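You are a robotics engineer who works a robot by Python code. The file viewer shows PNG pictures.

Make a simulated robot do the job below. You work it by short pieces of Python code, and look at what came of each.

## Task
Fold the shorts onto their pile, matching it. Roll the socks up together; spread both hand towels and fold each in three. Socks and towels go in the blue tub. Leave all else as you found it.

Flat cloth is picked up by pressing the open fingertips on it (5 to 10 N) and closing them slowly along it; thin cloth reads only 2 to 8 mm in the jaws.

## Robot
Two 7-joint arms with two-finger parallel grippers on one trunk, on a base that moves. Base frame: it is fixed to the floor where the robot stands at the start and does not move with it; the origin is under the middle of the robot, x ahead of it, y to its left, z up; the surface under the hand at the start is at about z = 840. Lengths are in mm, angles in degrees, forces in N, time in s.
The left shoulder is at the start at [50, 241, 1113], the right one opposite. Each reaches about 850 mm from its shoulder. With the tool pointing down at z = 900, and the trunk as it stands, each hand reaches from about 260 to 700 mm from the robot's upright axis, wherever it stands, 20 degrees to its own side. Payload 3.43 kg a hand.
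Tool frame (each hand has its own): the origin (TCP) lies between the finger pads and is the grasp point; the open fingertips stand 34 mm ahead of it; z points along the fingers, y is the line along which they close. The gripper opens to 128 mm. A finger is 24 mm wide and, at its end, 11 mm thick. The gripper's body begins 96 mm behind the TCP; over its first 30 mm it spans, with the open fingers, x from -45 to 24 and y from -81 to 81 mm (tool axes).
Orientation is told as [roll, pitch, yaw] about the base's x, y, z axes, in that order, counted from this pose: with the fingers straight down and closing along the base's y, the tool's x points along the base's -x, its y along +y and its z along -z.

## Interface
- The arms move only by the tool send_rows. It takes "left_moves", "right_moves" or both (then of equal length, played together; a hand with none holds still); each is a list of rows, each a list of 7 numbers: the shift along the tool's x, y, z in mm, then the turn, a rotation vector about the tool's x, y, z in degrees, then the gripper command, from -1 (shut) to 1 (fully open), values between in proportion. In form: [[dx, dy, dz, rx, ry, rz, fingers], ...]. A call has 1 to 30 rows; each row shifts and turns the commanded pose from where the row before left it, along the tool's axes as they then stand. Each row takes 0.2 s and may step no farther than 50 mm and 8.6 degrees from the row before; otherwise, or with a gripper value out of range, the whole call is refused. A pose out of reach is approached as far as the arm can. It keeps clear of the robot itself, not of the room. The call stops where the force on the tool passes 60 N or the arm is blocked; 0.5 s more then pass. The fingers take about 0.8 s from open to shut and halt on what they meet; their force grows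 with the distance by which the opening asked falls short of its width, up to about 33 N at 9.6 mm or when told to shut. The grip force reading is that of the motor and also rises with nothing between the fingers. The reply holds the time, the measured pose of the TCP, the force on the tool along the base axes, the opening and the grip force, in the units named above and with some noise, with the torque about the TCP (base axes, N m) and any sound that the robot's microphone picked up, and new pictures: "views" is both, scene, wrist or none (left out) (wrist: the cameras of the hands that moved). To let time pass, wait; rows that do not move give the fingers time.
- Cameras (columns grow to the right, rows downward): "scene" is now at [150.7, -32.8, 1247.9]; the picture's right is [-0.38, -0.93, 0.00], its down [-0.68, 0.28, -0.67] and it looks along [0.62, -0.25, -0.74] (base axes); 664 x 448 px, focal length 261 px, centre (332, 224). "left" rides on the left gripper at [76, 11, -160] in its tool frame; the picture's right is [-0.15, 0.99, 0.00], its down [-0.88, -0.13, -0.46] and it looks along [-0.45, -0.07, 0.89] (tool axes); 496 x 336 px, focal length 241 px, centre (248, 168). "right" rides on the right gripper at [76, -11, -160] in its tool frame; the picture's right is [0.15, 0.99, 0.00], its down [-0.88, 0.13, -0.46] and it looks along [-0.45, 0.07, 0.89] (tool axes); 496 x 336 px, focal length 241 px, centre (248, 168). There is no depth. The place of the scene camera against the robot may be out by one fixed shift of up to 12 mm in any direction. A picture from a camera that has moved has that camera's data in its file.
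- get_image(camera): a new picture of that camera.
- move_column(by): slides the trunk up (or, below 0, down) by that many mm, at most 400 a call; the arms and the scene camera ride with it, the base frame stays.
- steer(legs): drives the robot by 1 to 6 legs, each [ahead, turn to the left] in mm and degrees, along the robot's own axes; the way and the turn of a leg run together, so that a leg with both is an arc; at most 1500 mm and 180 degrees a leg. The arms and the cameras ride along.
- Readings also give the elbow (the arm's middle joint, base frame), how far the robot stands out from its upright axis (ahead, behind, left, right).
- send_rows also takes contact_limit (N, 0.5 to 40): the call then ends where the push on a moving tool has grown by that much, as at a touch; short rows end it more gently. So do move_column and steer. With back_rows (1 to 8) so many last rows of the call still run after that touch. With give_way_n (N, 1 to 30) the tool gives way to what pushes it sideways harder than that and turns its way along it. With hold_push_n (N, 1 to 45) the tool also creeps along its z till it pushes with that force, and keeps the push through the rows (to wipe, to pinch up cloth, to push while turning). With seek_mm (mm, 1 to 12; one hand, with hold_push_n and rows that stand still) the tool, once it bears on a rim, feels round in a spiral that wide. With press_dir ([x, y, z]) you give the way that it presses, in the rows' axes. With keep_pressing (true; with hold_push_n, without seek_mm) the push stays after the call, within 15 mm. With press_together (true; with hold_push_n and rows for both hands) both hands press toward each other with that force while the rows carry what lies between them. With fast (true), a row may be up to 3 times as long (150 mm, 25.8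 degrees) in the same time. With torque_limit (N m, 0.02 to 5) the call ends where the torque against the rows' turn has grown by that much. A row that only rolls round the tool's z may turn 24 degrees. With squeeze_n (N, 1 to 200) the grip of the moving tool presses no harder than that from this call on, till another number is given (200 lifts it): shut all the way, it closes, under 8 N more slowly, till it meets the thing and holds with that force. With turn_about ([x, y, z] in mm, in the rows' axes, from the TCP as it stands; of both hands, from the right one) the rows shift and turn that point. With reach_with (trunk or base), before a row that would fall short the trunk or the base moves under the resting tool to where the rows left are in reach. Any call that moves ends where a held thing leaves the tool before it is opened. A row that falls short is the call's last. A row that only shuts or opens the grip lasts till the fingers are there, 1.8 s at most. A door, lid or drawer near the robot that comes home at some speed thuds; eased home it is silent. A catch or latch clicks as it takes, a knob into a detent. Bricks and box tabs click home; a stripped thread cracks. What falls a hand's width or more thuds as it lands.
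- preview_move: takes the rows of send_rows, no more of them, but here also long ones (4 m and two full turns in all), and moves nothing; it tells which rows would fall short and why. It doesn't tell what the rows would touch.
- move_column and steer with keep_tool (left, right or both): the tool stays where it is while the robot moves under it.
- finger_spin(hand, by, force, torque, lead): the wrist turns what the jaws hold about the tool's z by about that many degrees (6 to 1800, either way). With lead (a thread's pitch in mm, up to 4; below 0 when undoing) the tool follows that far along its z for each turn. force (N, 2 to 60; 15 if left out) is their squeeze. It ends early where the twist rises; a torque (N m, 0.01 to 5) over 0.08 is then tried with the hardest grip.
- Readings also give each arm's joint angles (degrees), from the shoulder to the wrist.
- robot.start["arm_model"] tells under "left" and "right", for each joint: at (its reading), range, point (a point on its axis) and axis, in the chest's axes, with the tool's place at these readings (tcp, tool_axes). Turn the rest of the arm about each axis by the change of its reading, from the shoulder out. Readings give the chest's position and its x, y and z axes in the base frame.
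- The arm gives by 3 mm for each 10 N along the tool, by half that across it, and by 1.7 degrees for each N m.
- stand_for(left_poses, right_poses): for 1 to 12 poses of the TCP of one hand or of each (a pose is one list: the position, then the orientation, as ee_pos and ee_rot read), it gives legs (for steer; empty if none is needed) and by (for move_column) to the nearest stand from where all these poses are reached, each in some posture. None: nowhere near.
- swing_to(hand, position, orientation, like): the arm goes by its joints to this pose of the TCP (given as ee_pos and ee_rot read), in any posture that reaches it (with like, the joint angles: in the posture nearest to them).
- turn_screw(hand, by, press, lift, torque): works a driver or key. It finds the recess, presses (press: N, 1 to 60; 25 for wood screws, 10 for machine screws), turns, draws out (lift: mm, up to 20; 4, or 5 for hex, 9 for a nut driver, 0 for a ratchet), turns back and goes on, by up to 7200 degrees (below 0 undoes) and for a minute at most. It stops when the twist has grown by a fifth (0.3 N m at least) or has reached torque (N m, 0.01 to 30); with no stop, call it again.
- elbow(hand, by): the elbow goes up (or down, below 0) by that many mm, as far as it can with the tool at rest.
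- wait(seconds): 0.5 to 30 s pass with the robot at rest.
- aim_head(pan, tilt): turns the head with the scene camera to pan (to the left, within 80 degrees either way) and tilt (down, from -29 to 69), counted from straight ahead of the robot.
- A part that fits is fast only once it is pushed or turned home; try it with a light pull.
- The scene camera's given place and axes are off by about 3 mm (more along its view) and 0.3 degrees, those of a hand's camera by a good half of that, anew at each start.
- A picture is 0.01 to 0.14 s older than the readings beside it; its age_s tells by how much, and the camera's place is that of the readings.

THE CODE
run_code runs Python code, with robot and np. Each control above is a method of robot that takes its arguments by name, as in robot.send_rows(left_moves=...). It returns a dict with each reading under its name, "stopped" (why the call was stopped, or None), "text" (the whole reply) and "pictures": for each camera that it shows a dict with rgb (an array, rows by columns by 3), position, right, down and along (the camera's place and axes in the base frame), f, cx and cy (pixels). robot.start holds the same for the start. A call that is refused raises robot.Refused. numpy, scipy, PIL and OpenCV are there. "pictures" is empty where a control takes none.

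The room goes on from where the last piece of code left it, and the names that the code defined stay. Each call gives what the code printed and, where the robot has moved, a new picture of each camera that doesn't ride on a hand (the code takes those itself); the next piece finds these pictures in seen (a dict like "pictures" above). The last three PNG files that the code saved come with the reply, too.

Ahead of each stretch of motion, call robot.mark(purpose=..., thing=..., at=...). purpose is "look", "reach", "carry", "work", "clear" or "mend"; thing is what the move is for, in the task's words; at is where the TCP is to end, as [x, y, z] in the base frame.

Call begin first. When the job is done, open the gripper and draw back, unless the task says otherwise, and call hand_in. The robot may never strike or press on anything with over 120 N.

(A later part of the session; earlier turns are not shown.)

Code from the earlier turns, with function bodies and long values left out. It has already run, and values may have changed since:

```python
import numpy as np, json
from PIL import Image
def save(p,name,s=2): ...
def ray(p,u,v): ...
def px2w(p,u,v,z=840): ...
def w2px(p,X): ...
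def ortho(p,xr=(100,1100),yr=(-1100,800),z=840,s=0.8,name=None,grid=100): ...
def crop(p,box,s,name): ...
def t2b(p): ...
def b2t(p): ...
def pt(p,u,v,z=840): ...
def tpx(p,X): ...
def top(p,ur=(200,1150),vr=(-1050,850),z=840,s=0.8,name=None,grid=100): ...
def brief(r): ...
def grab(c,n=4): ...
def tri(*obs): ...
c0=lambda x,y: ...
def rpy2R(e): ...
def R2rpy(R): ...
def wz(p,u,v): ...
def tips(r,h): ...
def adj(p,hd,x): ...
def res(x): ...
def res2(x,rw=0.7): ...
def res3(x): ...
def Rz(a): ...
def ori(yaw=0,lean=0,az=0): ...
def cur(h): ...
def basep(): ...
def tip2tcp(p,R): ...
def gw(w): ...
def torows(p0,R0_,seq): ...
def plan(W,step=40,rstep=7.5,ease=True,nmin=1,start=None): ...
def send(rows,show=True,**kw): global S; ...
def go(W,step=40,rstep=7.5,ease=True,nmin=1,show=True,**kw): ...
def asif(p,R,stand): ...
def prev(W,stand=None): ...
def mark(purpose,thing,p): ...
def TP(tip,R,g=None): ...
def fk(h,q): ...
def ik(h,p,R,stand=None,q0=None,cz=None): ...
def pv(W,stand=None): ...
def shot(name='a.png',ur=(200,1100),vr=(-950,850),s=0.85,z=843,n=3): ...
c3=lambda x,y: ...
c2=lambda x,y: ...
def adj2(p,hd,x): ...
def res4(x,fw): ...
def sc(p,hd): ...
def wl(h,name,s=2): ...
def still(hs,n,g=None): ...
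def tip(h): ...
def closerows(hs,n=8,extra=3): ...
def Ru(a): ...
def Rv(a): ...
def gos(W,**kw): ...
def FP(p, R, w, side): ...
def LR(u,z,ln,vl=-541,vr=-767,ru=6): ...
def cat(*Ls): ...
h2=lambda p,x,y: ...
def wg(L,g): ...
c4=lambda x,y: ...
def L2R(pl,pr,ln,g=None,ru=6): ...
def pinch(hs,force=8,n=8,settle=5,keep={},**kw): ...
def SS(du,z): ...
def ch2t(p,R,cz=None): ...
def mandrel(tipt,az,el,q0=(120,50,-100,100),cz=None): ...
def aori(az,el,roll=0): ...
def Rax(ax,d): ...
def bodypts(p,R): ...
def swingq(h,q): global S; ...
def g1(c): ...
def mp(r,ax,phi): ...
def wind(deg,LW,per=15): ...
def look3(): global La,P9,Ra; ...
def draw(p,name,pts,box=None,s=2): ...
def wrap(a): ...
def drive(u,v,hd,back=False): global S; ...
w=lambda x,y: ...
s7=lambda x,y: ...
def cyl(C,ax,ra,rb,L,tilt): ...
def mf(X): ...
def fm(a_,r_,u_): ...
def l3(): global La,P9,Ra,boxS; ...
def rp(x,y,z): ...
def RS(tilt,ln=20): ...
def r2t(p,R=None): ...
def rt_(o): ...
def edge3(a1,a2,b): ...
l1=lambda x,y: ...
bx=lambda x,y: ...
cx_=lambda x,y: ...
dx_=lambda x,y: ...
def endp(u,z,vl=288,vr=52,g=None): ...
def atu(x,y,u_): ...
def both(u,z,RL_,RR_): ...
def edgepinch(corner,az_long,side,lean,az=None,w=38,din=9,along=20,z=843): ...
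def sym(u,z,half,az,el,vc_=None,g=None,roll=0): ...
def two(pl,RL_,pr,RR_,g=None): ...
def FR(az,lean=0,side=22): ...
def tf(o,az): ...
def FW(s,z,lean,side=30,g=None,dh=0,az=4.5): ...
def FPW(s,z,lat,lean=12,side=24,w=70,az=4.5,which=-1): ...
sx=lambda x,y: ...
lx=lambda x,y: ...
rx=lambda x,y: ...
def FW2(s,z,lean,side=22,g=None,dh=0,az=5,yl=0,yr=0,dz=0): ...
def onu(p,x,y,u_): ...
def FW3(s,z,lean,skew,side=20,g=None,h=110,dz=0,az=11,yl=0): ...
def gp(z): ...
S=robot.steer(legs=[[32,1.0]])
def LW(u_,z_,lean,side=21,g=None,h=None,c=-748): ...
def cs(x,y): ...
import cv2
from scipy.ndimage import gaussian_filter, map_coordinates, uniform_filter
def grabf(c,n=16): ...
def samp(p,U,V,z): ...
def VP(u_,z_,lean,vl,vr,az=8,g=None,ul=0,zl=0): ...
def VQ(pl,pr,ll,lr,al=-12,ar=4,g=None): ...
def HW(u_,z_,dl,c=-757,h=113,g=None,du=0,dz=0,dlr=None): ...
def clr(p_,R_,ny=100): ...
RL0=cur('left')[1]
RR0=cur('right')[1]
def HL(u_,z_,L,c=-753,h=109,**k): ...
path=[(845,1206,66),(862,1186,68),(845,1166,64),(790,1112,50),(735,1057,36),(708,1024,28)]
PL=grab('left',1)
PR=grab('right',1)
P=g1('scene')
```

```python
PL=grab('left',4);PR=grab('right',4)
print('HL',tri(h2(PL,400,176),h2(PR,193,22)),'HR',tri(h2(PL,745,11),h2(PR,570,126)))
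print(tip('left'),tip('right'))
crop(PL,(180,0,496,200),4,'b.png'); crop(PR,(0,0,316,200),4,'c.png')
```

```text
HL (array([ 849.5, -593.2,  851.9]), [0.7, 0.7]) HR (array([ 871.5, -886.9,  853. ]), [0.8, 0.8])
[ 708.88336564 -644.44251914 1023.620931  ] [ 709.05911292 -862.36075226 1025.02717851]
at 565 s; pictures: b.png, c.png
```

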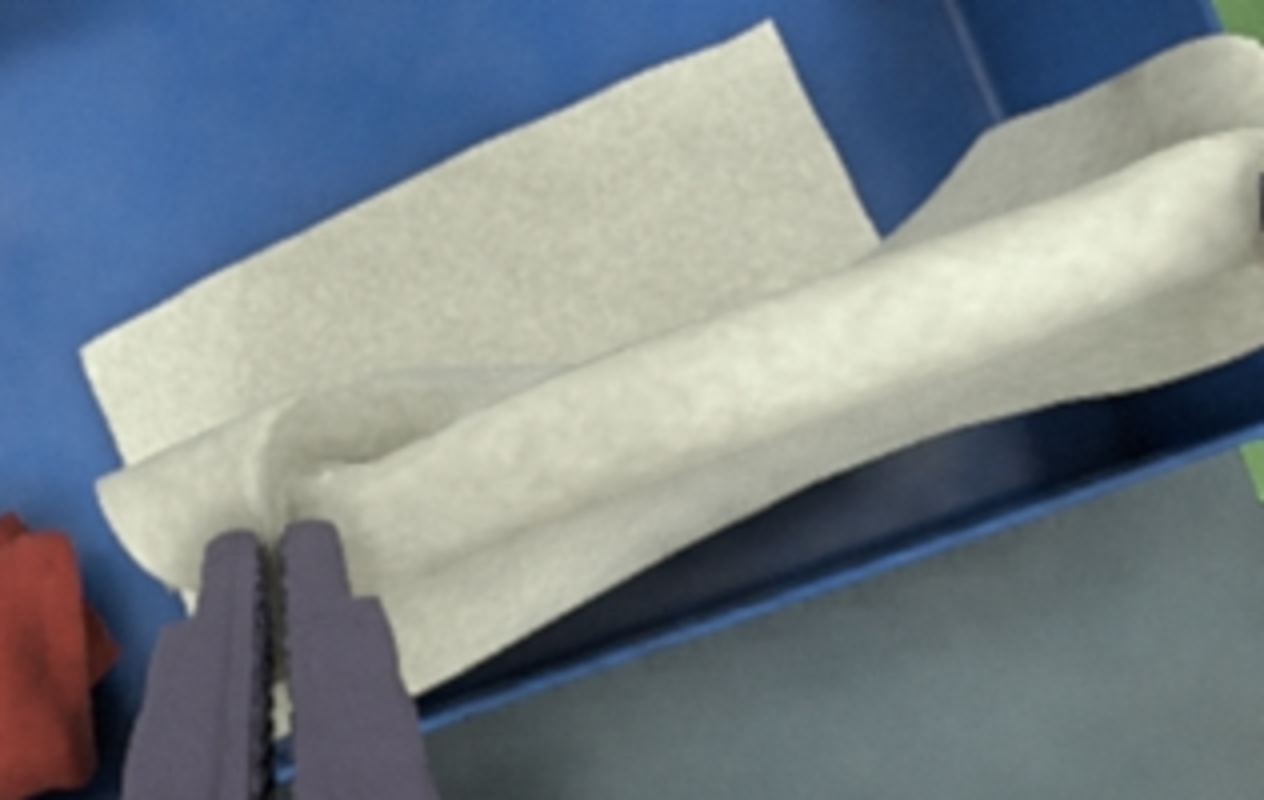

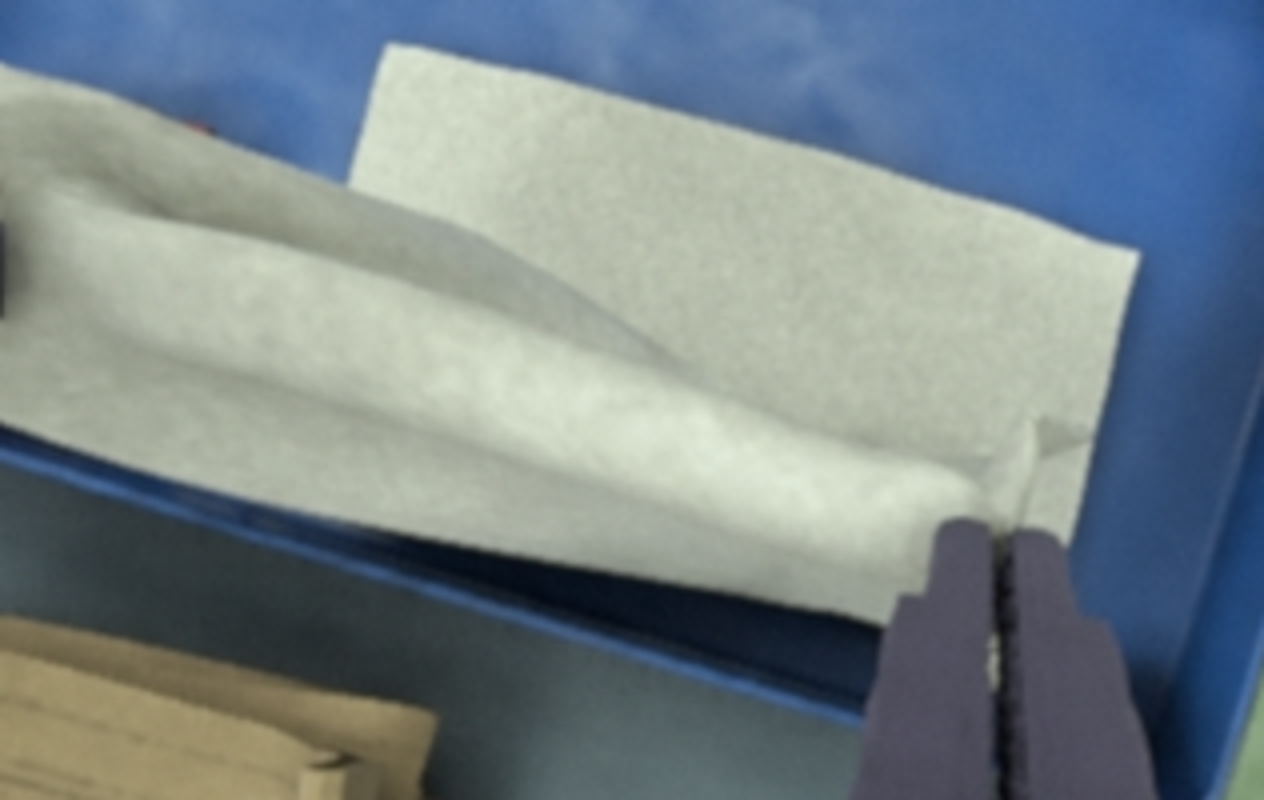

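```python
def HM(u_,z_,L,k=0,g=None,h=109):
    "k: share of the 4.3 deg turn"
    a=4.3*k; c=-753+11*k; d=h*np.sin(np.radians(a))
    return two((u_-d,c+h,z_),Rz(a*0.3)@Rv(-(L-24))@RL0,(u_+d,c-h,z_),Rz(-a)@Rv(-(L-22))@RR0,g)
path=[(705,1008,21,0.1),(708,996,19,0.2),(730,980,25,0.4),(775,945,35,0.7),(818,906,42,0.9),(842,882,46,1)]
for a in path+[(852,870,47,1)]:
    W_=HM(*a); print(a,[(ik(h,*W_[h][:2],q0=[100,10,-95,45,-90,60,25])[0][3],ik(h,*W_[h][:2],q0=[100,10,-95,45,-90,60,25])[1],clr(*W_[h][:2])) for h in W_])
r=gos(cat(*[HM(*a) for a in path]),step=15)
PL=grab('left',2);PR=grab('right',2); save(PL,'b.png'); save(PR,'c.png')
P=g1('scene'); crop(P,(200,30,460,190),4,'a.png')
```

```text
(705, 1008, 21, 0.1) [(np.float64(50.0), 0.0, (85, 284)), (np.float64(55.0), 0.0, (86, 98))]
(708, 996, 19, 0.2) [(np.float64(46.0), 0.0, (75, 281)), (np.float64(50.0), 0.0, (76, 88))]
(730, 980, 25, 0.4) [(np.float64(52.0), 0.0, (67, 280)), (np.float64(54.0), 0.0, (72, 77))]
(775, 945, 35, 0.7) [(np.float64(56.0), 0.0, (77, 254)), (np.float64(54.0), 0.0, (89, 61))]
(818, 906, 42, 0.9) [(np.float64(50.0), 0.0, (46, 238)), (np.float64(45.0), 0.0, (52, 57))]
(842, 882, 46, 1) [(np.float64(44.0), 0.0, (26, 231)), (np.float64(37.0), 0.0, (42, 26))]
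(852, 870, 47, 1) [(np.float64(39.0), 0.0, (21, 228)), (np.float64(30.0), 0.0, (37, 12))]
t 568.1 stopped None
left [ 808.9 -631.4  905.7] [-6.3, 45.4, 145.8] F [-1.8, -5.5, 1.1] w 4.4 gf 33.0 q [97.8, 4.7, -123.7, 42.7, -90.5, 35.5, 37.6] elb [ 383. -475. 1141.]
right [ 824.7 -851.4  904.9] [6.0, 45.8, 170.4] F [0.7, 4.3, -0.6] w 3.1 gf 33.3 q [93.3, 5.3, -114.3, 36.2, -99.2, 40.3, 38.4] elb [ 385. -977. 1119.]
base [  26. -722.] -0.2 chest z 1109.6
  >> left joints allow a turn about the tool's z of: [210.0, -130.0]
  >> right joints allow a turn about the tool's z of: [130.0, -210.0]
  >> stops so far: 1
at 568 s; pictures: scene, b.png, c.png, a.png
```

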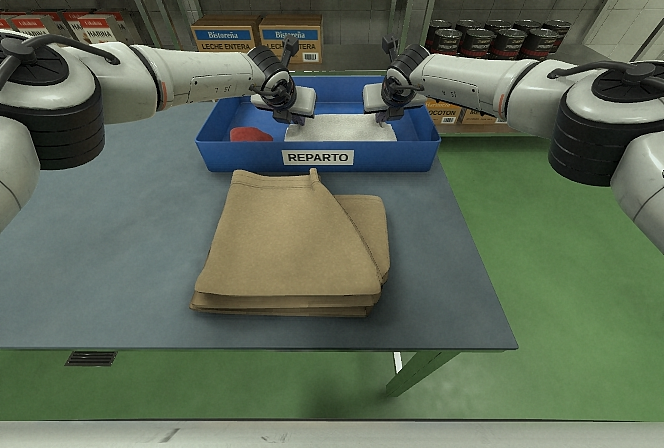

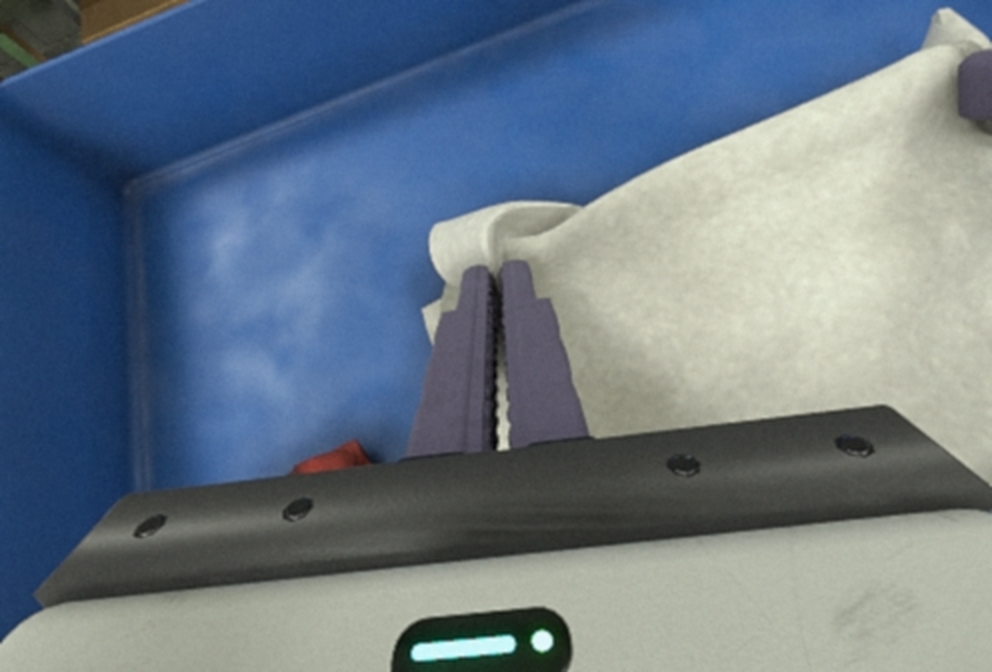

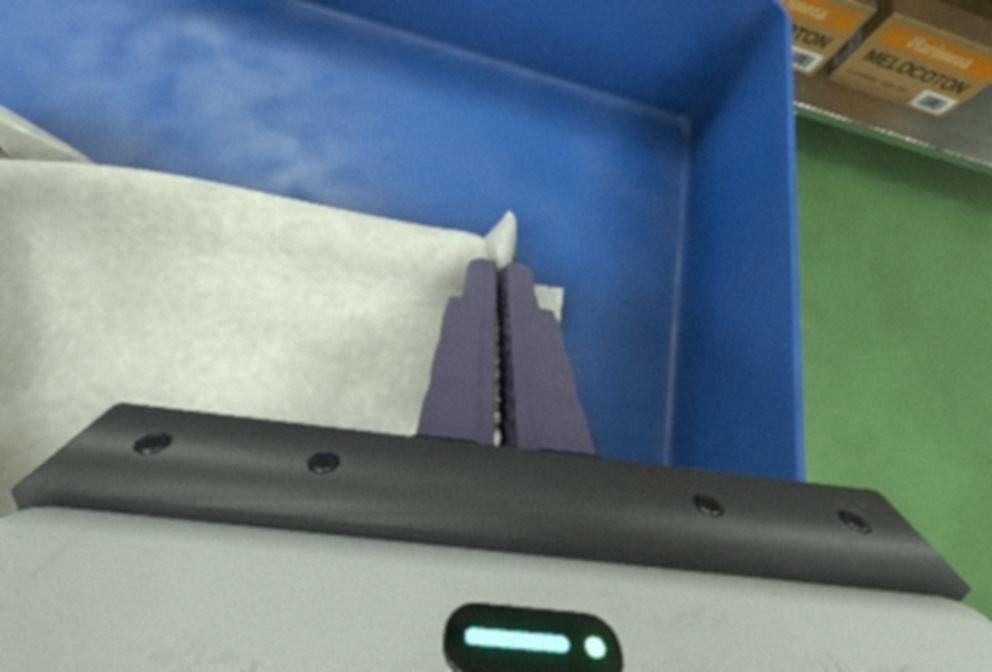

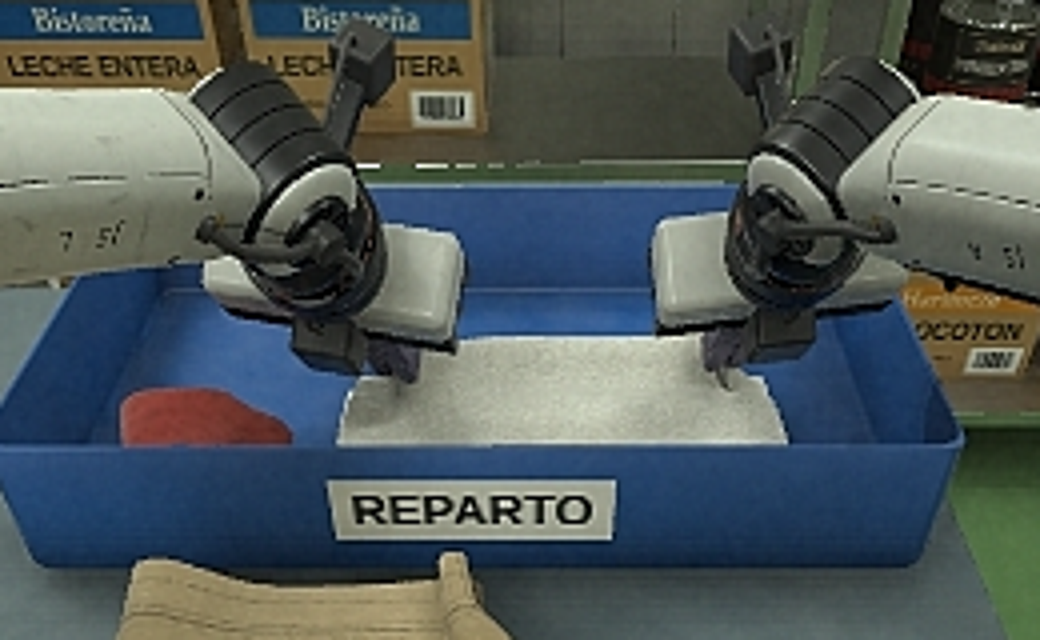

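```python
print('hem',pt(PL,421/2,309/2,852).round(),pt(PR,564/2,288/2,852).round())
print('ridgeR',tri(h2(PL,947,8),h2(PR,512,211)))
for z in (870,880,890): print(z,[pt(PL,x/2,y/2,z).round() for x,y in((432,232),(520,202),(680,155),(800,103))],[pt(PR,x/2,y/2,z).round() for x,y in((150,168),(330,207),(480,235))])
print(tip('left'),tip('right'))
```

```text
hem [ 850. -593.  852.] [ 873. -887.  852.]
ridgeR (array([ 881.2, -849.4,  890.9]), [0.9, 0.9])
870 [array([ 879., -613.,  870.]), array([ 877., -658.,  870.]), array([ 871., -735.,  870.]), array([ 875., -794.,  870.])] [array([ 870., -695.,  870.]), array([ 874., -771.,  870.]), array([ 879., -839.,  870.])]
880 [array([ 872., -614.,  880.]), array([ 871., -657.,  880.]), array([ 865., -730.,  880.]), array([ 869., -786.,  880.])] [array([ 864., -702.,  880.]), array([ 868., -774.,  880.]), array([ 873., -839.,  880.])]
890 [array([ 865., -616.,  890.]), array([ 864., -656.,  890.]), array([ 859., -726.,  890.]), array([ 862., -779.,  890.])] [array([ 859., -709.,  890.]), array([ 862., -777.,  890.]), array([ 867., -838.,  890.])]
[ 833.12325872 -634.18671047  881.97096754] [ 849.15847528 -850.99339207  881.32623738]
at 568 s; pictures: none, as the robot has not moved
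```

```python
tl,tr=tip('left'),tip('right'); RL1=cur('left')[1]; RR1=cur('right')[1]
r=gos(cat(two(tl+[-1,1,-11],Rv(3)@RL1,tr+[1,-1,-11],Rv(2)@RR1)),step=8,show=False)
mark('clear','white hand towel',(760,-745,1000))
r=gos(cat(two(tl+[0,10,-11],Rv(3)@RL1,tr+[1,-10,-11],Rv(2)@RR1,gw(20)),two(tl+[1,19,-8],Rv(3)@RL1,tr+[1,-19,-8],Rv(2)@RR1,gw(34)),two(tl+[-6,21,12],Rv(4)@RL1,tr+[-6,-21,12],Rv(4)@RR1,gw(38)),two(tl+[-35,18,65],Rv(10)@RL1,tr+[-48,-15,65],Rv(10)@RR1,gw(38)),two(tl+[-75,15,120],Rv(14)@RL1,tr+[-90,-15,120],Rv(14)@RR1,gw(38))),step=14)
PL=grab('left',3);PR=grab('right',3)
top(PL,(660,930),(-960,-540),860,2.4,'b.png',50); top(PR,(660,930),(-960,-540),860,2.4,'c.png',50)
P=g1('scene'); crop(P,(200,30,460,190),4,'a.png')
```

```text
t 572.6 stopped None
left [ 741.1 -615.4 1029.6] [-2.7, 31.7, 148.9] F [1.9, 2.1, -1.8] w 38.5 gf 0.1 q [112.4, 10.9, -113.7, 50.3, -77.0, 62.3, 27.0] elb [ 361. -443. 1219.]
right [ 741.4 -868.7 1027.8] [3.5, 32.1, 168.3] F [1.4, -0.5, -2.1] w 36.4 gf 0.1 q [109.9, 15.6, -107.1, 53.9, -87.6, 66.4, 33.7] elb [  363. -1031.  1208.]
base [  26. -722.] -0.2 chest z 1109.6
  >> left joints allow a turn about the tool's z of: [200.0, -150.0]
  >> right joints allow a turn about the tool's z of: [140.0, -200.0]
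  >> stops so far: 1
at 573 s; pictures: scene, b.png, c.png, a.png
```

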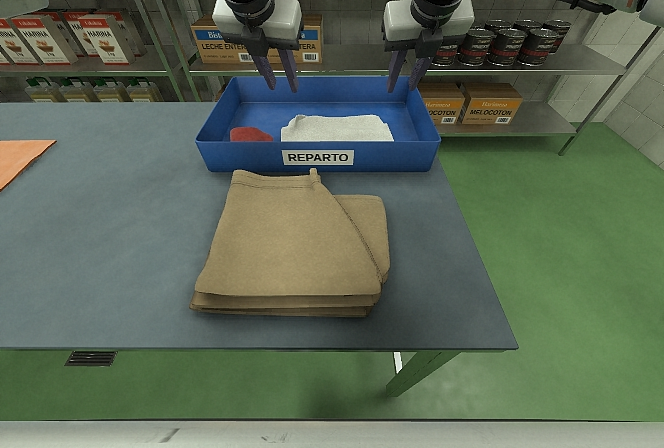

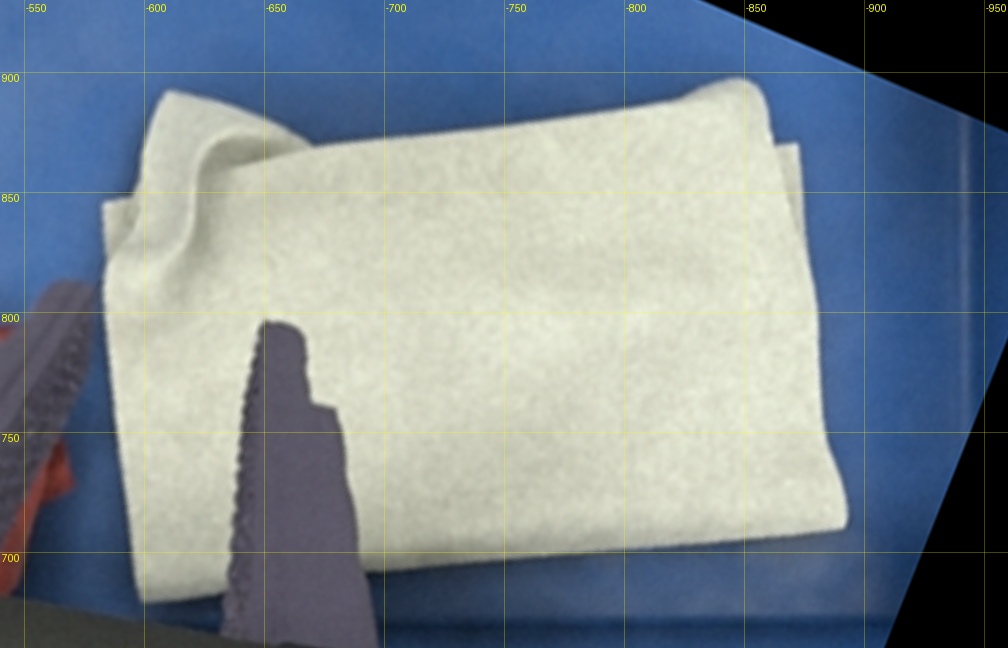

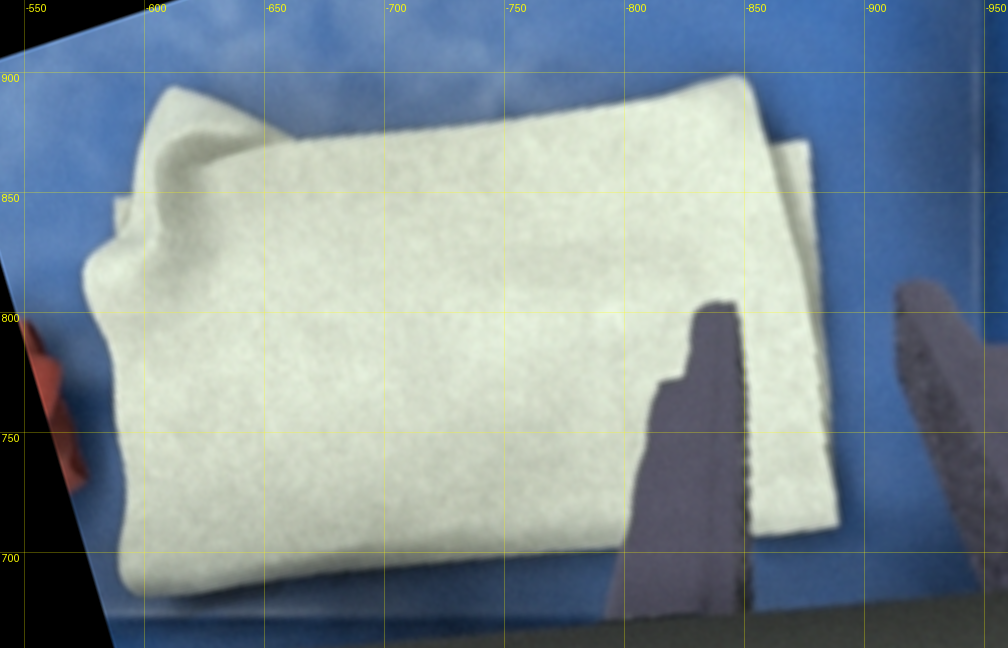

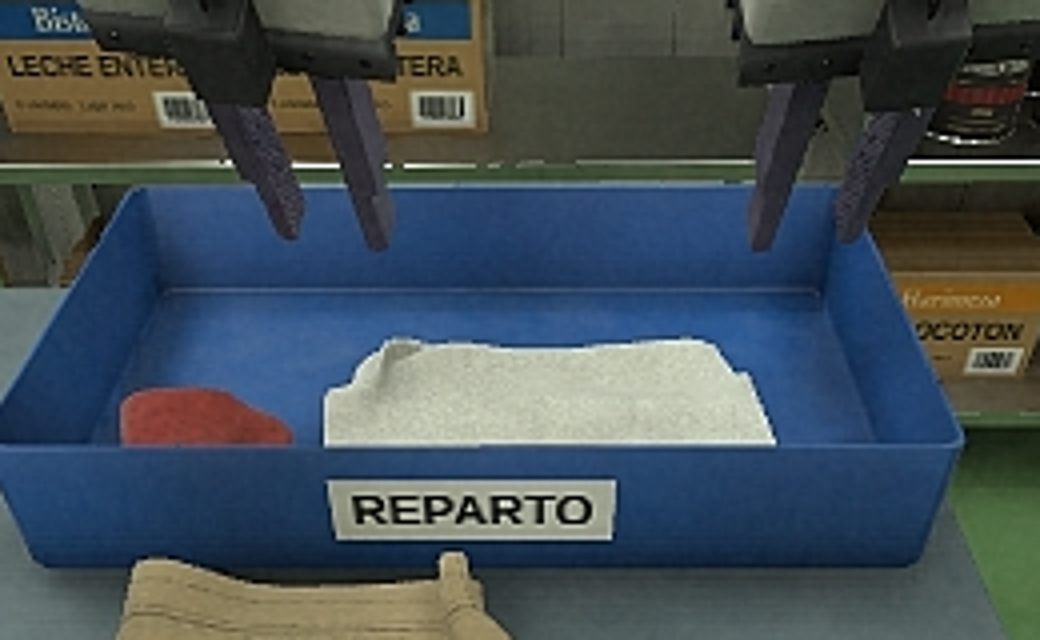

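```python
PL=grabf('left',20);PR=grabf('right',20)
def stereo(ur,vr,zs,win=9,st=1.0):
    U,V=np.meshgrid(np.arange(ur[1],ur[0],-st),np.arange(vr[1],vr[0],-st),indexing='ij'); C=[]
    for z in zs:
        a,ma=samp(PL,U,V,z); b,mb=samp(PR,U,V,z); m=(ma&mb)*1.
        a=(gaussian_filter(a,0.8)-gaussian_filter(a,3.5)); b=(gaussian_filter(b,0.8)-gaussian_filter(b,3.5))
        a=np.clip(a,-3,3)*m;b=np.clip(b,-3,3)*m
        f=lambda x:gaussian_filter(x,win)
        C.append(f(a*b)/np.sqrt(f(a*a)*f(b*b)+1e-6))
    C=gaussian_filter(np.array(C),(0.8,0,0)); return U,V,zs[C.argmax(0)],C.max(0)
U,V,Z,Q=stereo((670,910),(-910,-570),np.arange(846,892,1.),win=7)
print('     ',' '.join('%4d'%V[0,j] for j in range(20,330,20)))
for i in range(15,235,12): print('%4d '%U[i,0],' '.join(('%4d'%(Z[i,j]-846) if Q[i,j]>0.33 else '   .') for j in range(20,330,20)))
save(PL,'b.png');save(PR,'c.png')
Image.fromarray(np.uint8(cv2.applyColorMap(np.uint8(np.clip((Z-846)*5.5,0,255)),cv2.COLORMAP_JET)[...,::-1]*np.clip(Q*2.2,0,1)[...,None])).resize((1020,720),0).save('a.png')
```

```text
-590 -610 -630 -650 -670 -690 -710 -730 -750 -770 -790 -810 -830 -850 -870 -890
 895    13   15   12   16    .   22    0   19   23   13   24   29   23   18   19   27
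 883    15   15   16   20   21   22   24   25   22   26   36   32   25   20   20    6
 871    16   16   28   24   23   40   39   40   35   39   40   39   26   21   14    7
 859    17   18   40   37   28   45   45   44   28   26   45   21   21   20   33    7
 847    13   18   38   31   35   33   30   28   25   22   20   18   18   19   31    7
 835     .    .   34   28   29   30   30   28   24   22   20   19   18   19   27    7
 823    25   31   17   18   23    .   29   28   25   23   21   22   20   20   22    8
 811    26   31   16   17   19   21   29   31   30   28   28   27   24   21   20   11
 799    22   18   14    .    .   20   24   32   32   32   31   28    .   17   19   16
 787    14   13   12    .   29   15   22    .   32   32   30   25    .   16   16   13
 775    13   13   13    .   27   13   13   26   26   24    .    .    .    .   15   12
 763    14   13   13   18   28    .   12   14   16   15   13   10    .   45   14   11
 751    14   12   13    .    .   11   12   13   13   13   12    .    .   45   15   14
 739    13   13    .    .    .   12   12   12   12   13   12    .    .   45   17   17
 727    13   13    .    .    .    .   13   14   15   14   14    .    .    .   19   19
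 715    16   17    .    .    .   34   16   40   18   17   43    .    .    .   20   20
 703    21   20   34    .    .   45   33   39   32   37   45    .    .    .   25   18
 691    22    0   22    .    .   45   44   39   41   37   36   40    .    .   18    .
 679    20    .   22    .   24    .   33   21   22   22   34   32    5    1    0    .
at 573 s; pictures: b.png, c.png, a.png
```

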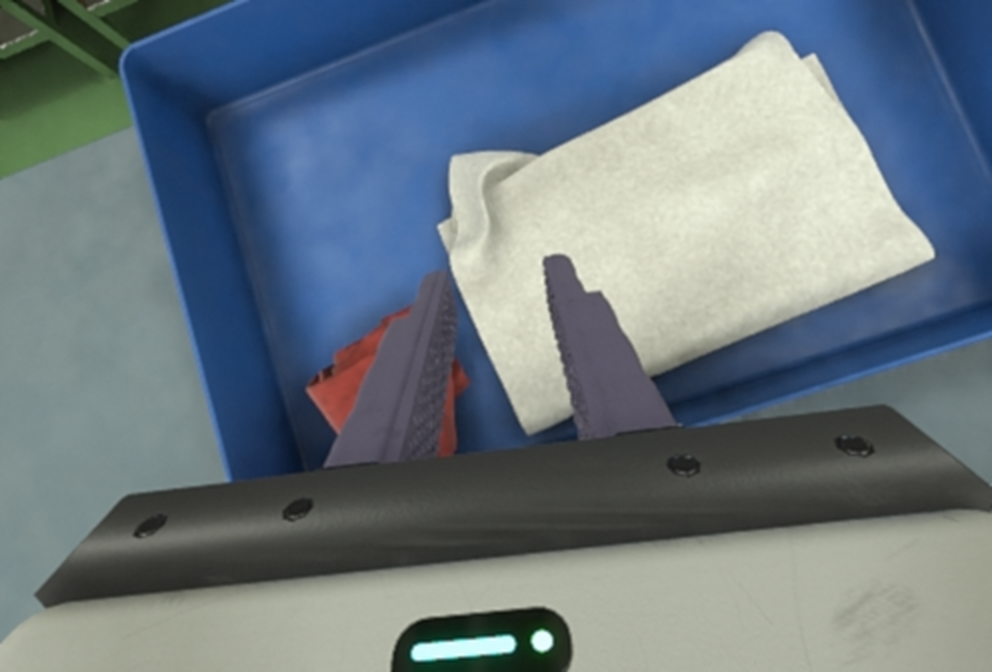

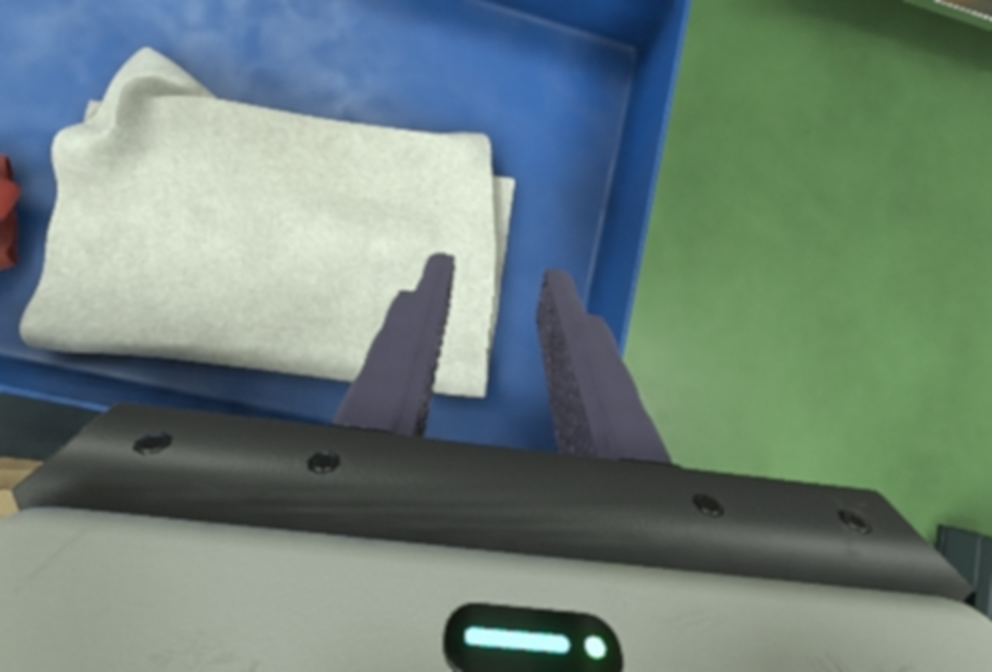

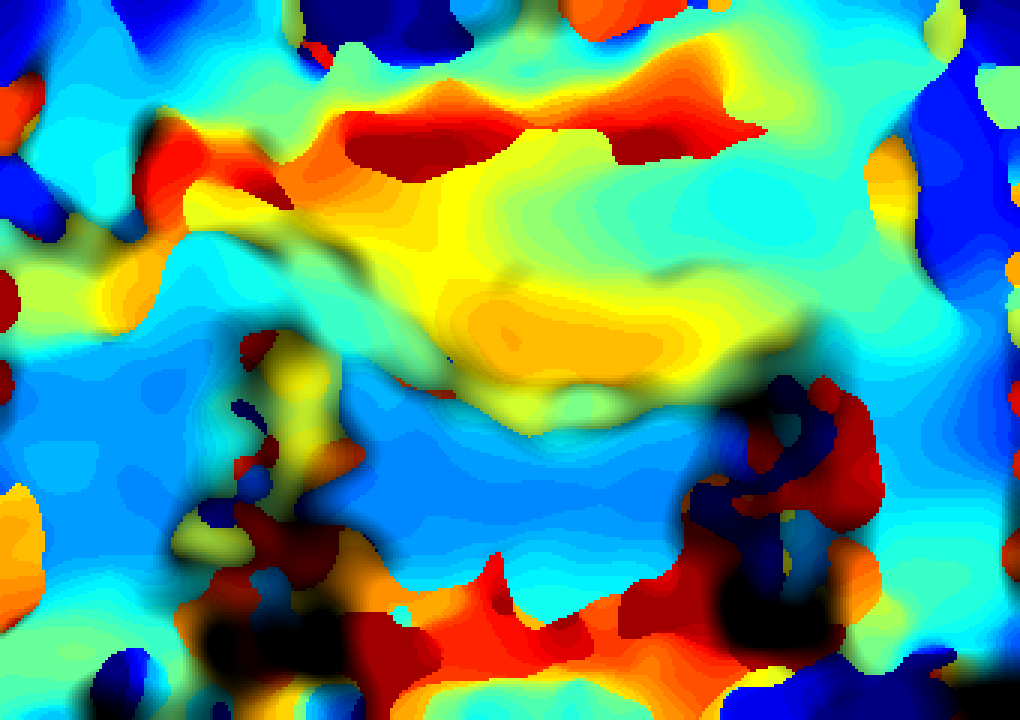

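```python
Wg=VQ((724,-621,858),(746,-856,858),21,21,al=-6,ar=10,g=gw(38))
for h in Wg: print(ik(h,*Wg[h][:2])[:2],clr(*Wg[h][:2]))
mark('mend','white hand towel',(730,-740,890))
r=gos(cat(VQ((728,-621,905),(748,-856,905),23,23,al=-7,ar=9,g=gw(38)),Wg),step=24,show=False)
print(tip('left').round(),tip('right').round(),S['left_force'],S['right_force'])
pinch(['left','right'],force=6.5,n=8,settle=4,keep={'left':0.8,'right':-0.8})
tl,tr=tip('left'),tip('right'); RL0=cur('left')[1]; RR0=cur('right')[1]
r=gos(cat(two(tl+[1,0,8],RL0,tr+[0,0,8],RR0),two(tl+[3,1,18],Rv(-1)@RL0,tr+[0,-1,18],Rv(-1)@RR0),two(tl+[18,4,60],Rv(-5)@RL0,tr+[4,-4,60],Rv(-5)@RR0)),step=10)
PL=grab('left',1);PR=grab('right',1); save(PL,'b.png'); save(PR,'c.png')
```

```text
(array([ 101.,    7., -117.,   46.,  -76.,   62.,   32.]), 0.0) (24, 241)
(array([  95.,    8., -105.,   36.,  -82.,   66.,   18.]), 0.0) (42, 47)
[ 733. -622.  861.] [ 755. -855.  862.] [1.0, 0.1, 0.6] [0.3, 1.5, 0.8]
pressed [('left', array([ 735.6, -622.2,  856.5]), [-0.4, 0.5, 4.5]), ('right', array([ 757.6, -854.9,  857.5]), [-1.1, 1.4, 3.4])]
t 578.3 stopped None
left [ 724.7 -633.8  887.7] [-0.2, 21.2, 155.2] F [1.6, 3.2, 8.6] w 4.2 gf 33.5 q [98.5, 4.3, -115.3, 41.4, -76.5, 62.2, 30.6] elb [ 382. -479. 1147.]
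right [ 745.5 -844.   889.3] [0.3, 21.1, 171.1] F [-1.4, -1.7, 5.7] w 8.1 gf 21.7 q [93.7, 4.4, -104.5, 31.1, -82.4, 65.9, 17.7] elb [ 385. -971. 1125.]
base [  26. -722.] -0.1 chest z 1109.6
  >> left joints allow a turn about the tool's z of: [200.0, -140.0]
  >> right joints allow a turn about the tool's z of: [150.0, -190.0]
  >> stops so far: 1
[array([ 736.9, -634.9,  856. ]), array([ 757.5, -842.1,  857.6])]
t 581.1 stopped None
left [ 740.5 -630.4  940.7] [-0.5, 25.7, 155.0] F [-0.1, -0.6, -2.3] w 3.9 gf 33.0 q [103.1, 5.4, -114.3, 42.6, -77.5, 62.4, 30.8] elb [ 378. -474. 1172.]
right [ 746.1 -847.1  941.2] [0.9, 25.5, 171.4] F [1.2, 0.0, -1.2] w 4.4 gf 9.4 q [99.9, 10.1, -104.9, 43.0, -84.7, 65.1, 24.1] elb [  380. -1002.  1157.]
base [  26. -722.] -0.2 chest z 1109.6
  >> left joints allow a turn about the tool's z of: [200.0, -140.0]
  >> right joints allow a turn about the tool's z of: [150.0, -190.0]
  >> stops so far: 1
at 581 s; pictures: scene, b.png, c.png
```

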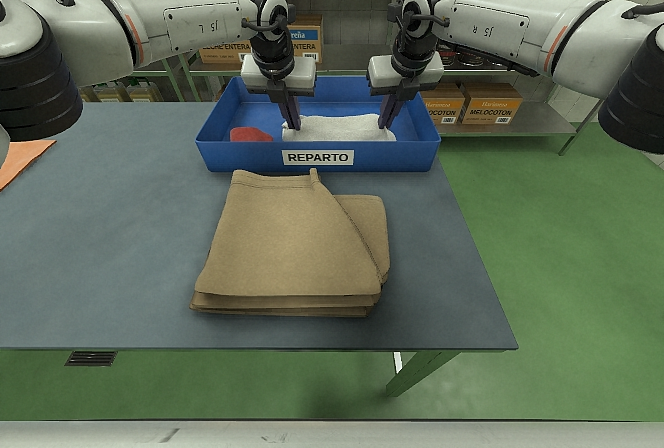

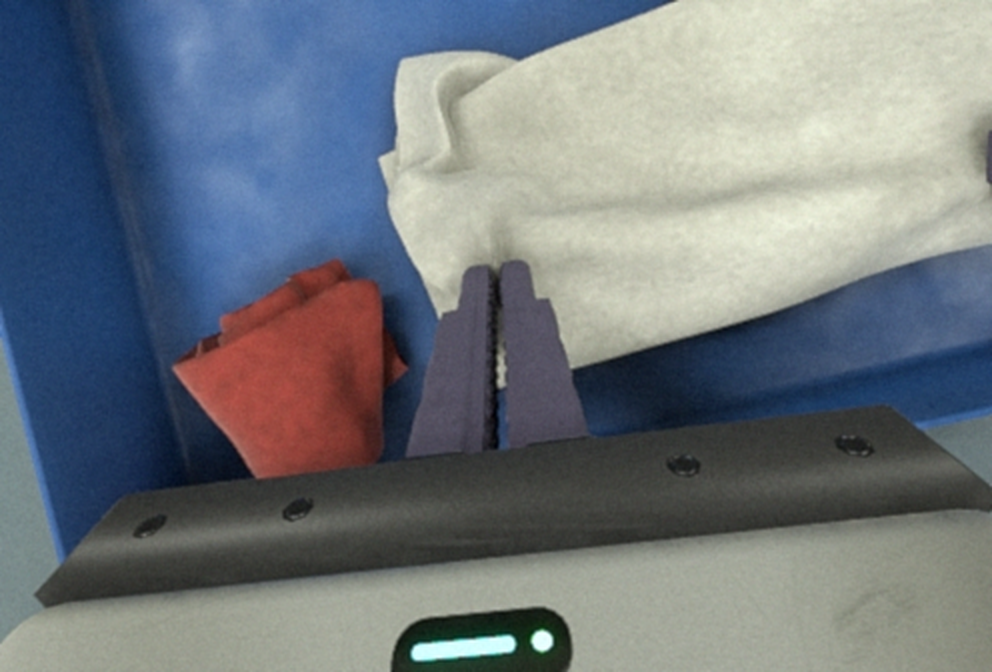

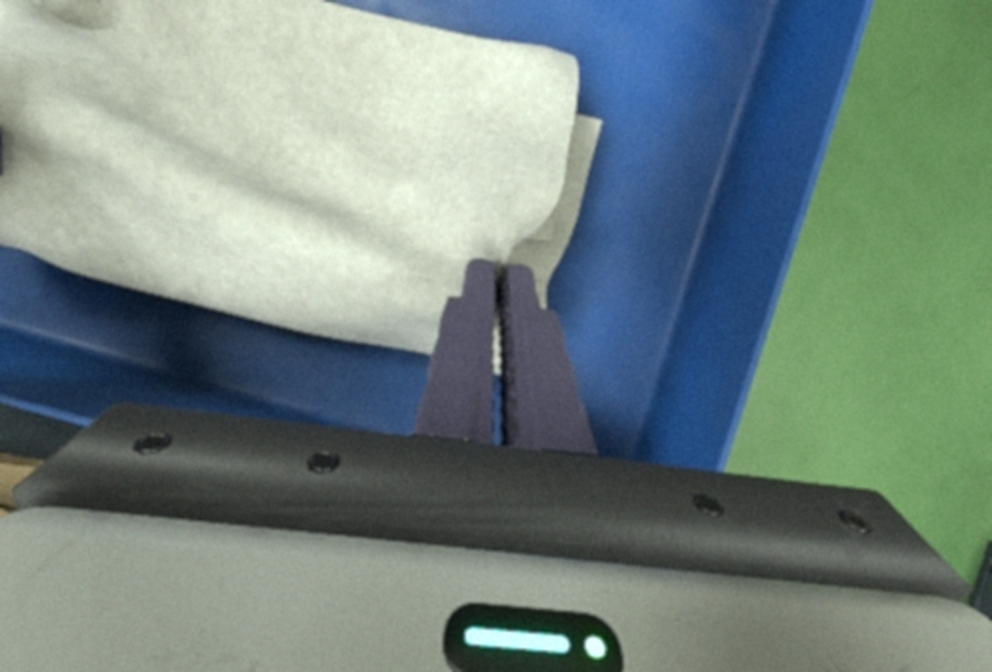

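```python
def HL(u_,z_,L,c=-738,h=111,**k): return HW(u_,z_,L-21,c=c,h=h,**k)
path=[(768,980,33),(775,1070,42),(775,1160,50),(760,1235,52)]
r=gos(cat(*[HL(*a) for a in path]),step=28)
PL=grab('left',1);PR=grab('right',1); save(PL,'b.png'); save(PR,'c.png')
P=g1('scene'); crop(P,(200,0,460,180),4,'a.png')
```

```text
t 584.3 stopped None
left [ 733.  -625.5 1256.4] [-4.7, 51.8, 152.5] F [0.4, -0.8, -3.3] w 3.9 gf 33.2 q [129.9, 9.1, -110.0, 48.9, -82.7, 64.3, 34.5] elb [ 315. -454. 1303.]
right [ 731.6 -850.2 1256.1] [9.0, 51.6, 176.7] F [1.2, -0.3, -2.9] w 3.9 gf 8.6 q [126.6, 15.2, -100.9, 53.2, -90.9, 67.2, 29.6] elb [  322. -1029.  1288.]
base [  26. -722.] -0.2 chest z 1109.8
  >> left joints allow a turn about the tool's z of: [200.0, -140.0]
  >> right joints allow a turn about the tool's z of: [140.0, -200.0]
  >> stops so far: 1
at 585 s; pictures: scene, b.png, c.png, a.png
```

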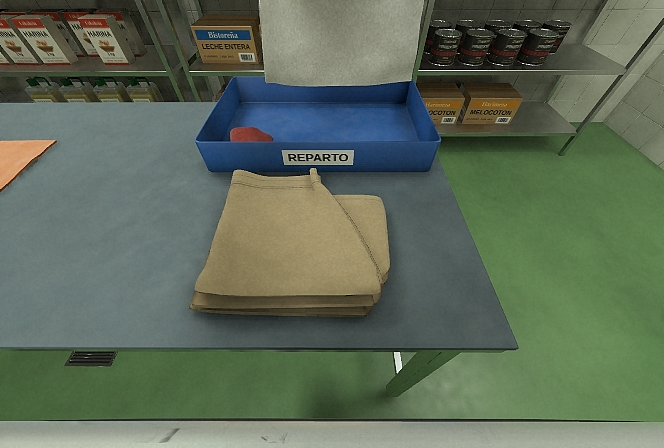

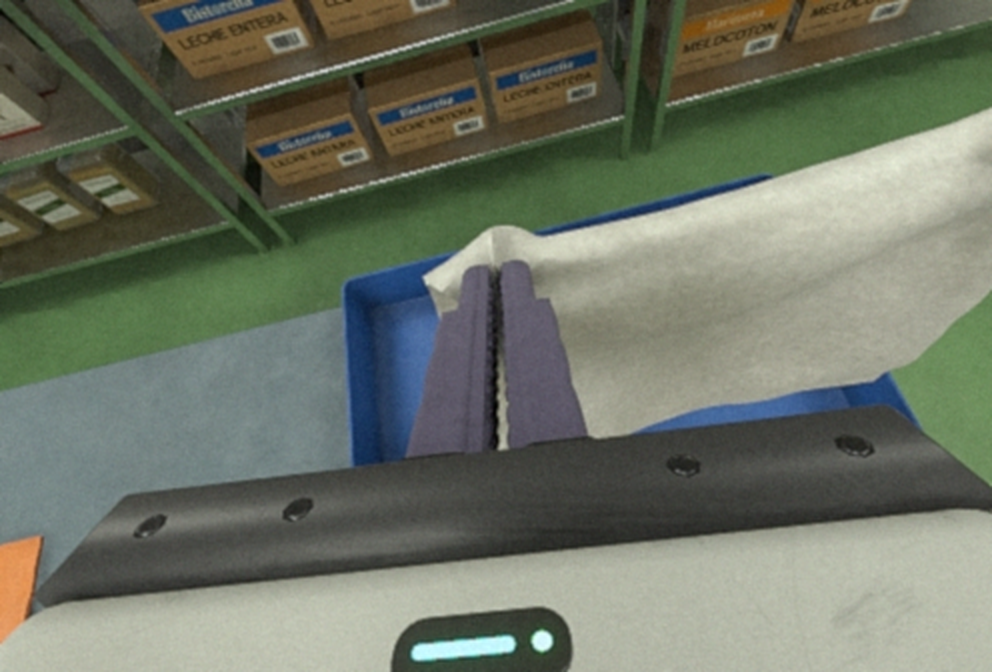

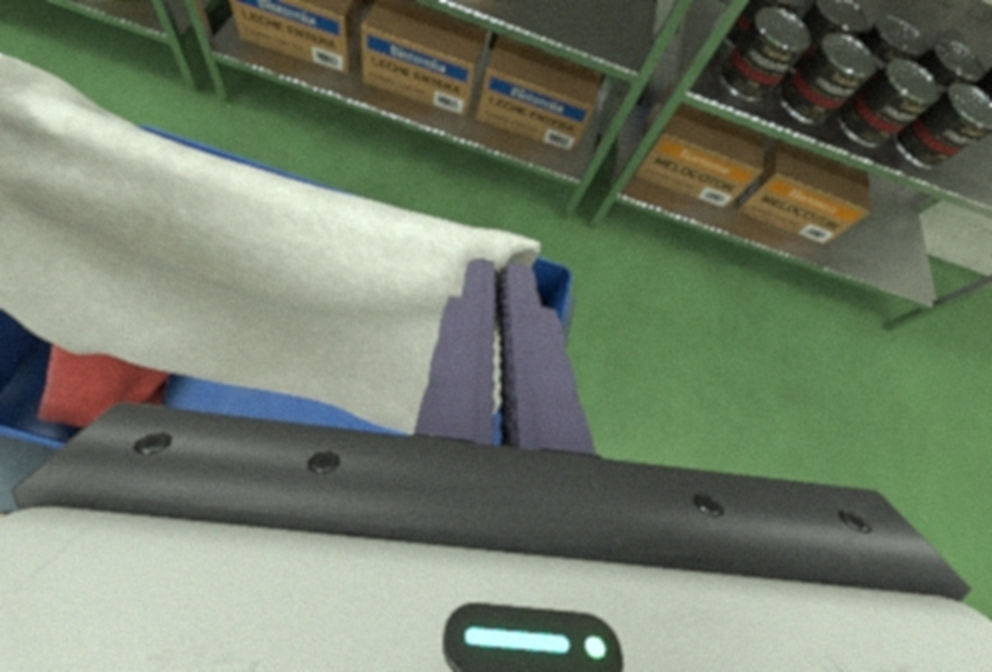

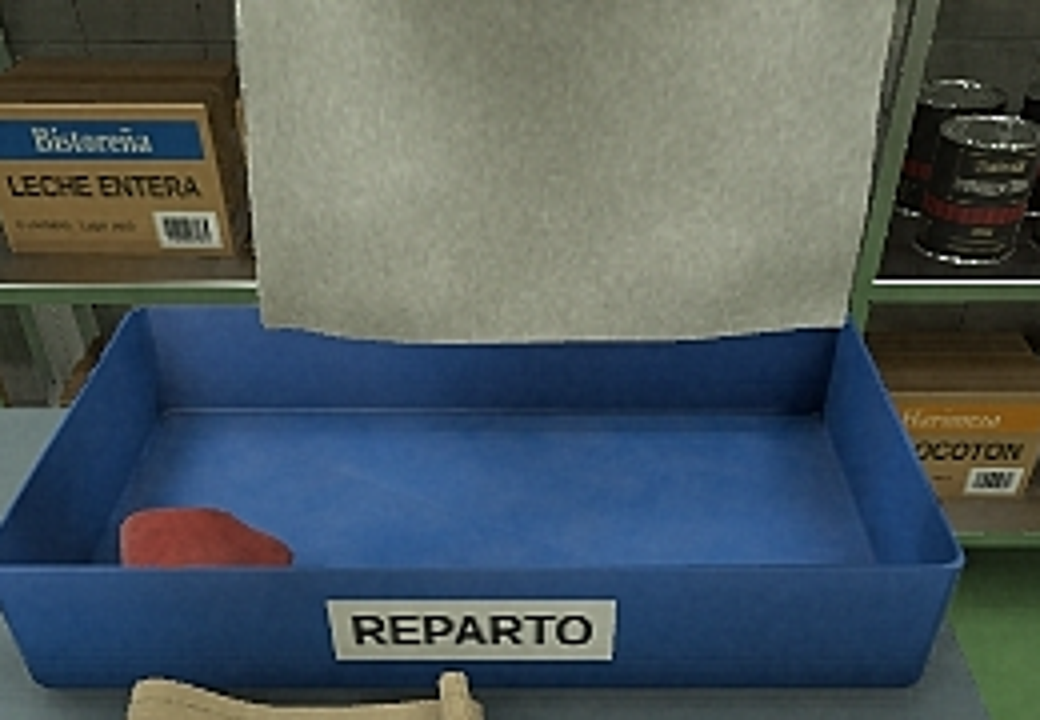

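```python
mark('mend','white hand towel',(600,-270,890))
r=gos(cat(HL(640,1215,50,c=-730),HL(500,1178,50,c=-724)),step=36)
if r is not None:
    drive(26,-275,0)
    P=sc(grab('scene',2),S['robot x, y, heading'][2]); save(P,'a.png')
```

```text
t 587.8 stopped None
left [ 474.2 -611.8 1198. ] [-5.2, 50.2, 152.1] F [1.7, -0.4, -2.8] w 3.9 gf 32.7 q [152.7, 35.7, -106.9, 118.7, -85.3, 75.0, 75.0] elb [ 198. -319. 1341.]
right [ 474.7 -836.6 1200.5] [7.2, 49.7, 174.8] F [1.4, -0.6, -0.3] w 3.9 gf 7.8 q [144.6, 37.7, -97.6, 118.2, -88.5, 81.0, 71.5] elb [  227. -1141.  1318.]
base [  26. -722.] -0.2 chest z 1109.7
  >> left joints allow a turn about the tool's z of: [240.0, -100.0]
  >> right joints allow a turn about the tool's z of: [100.0, -240.0]
  >> stops so far: 1
t 598.3 stopped None
left [ 474.9 -173.3 1197.5] [-5.2, 50.1, 152.0] F [0.6, -0.4, -2.5] w 3.1 gf 33.1 q [152.7, 35.9, -106.8, 118.9, -85.4, 75.1, 75.1] elb [ 201.  121. 1340.]
right [ 474.9 -398.  1199.1] [7.1, 49.5, 174.7] F [0.5, -0.2, -1.3] w 3.4 gf 6.6 q [144.4, 37.7, -97.5, 118.3, -88.4, 81.0, 71.5] elb [ 226. -702. 1317.]
base [  26. -285.] -0.2 chest z 1109.7
  >> stops so far: 1
at 599 s; pictures: scene, a.png
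```

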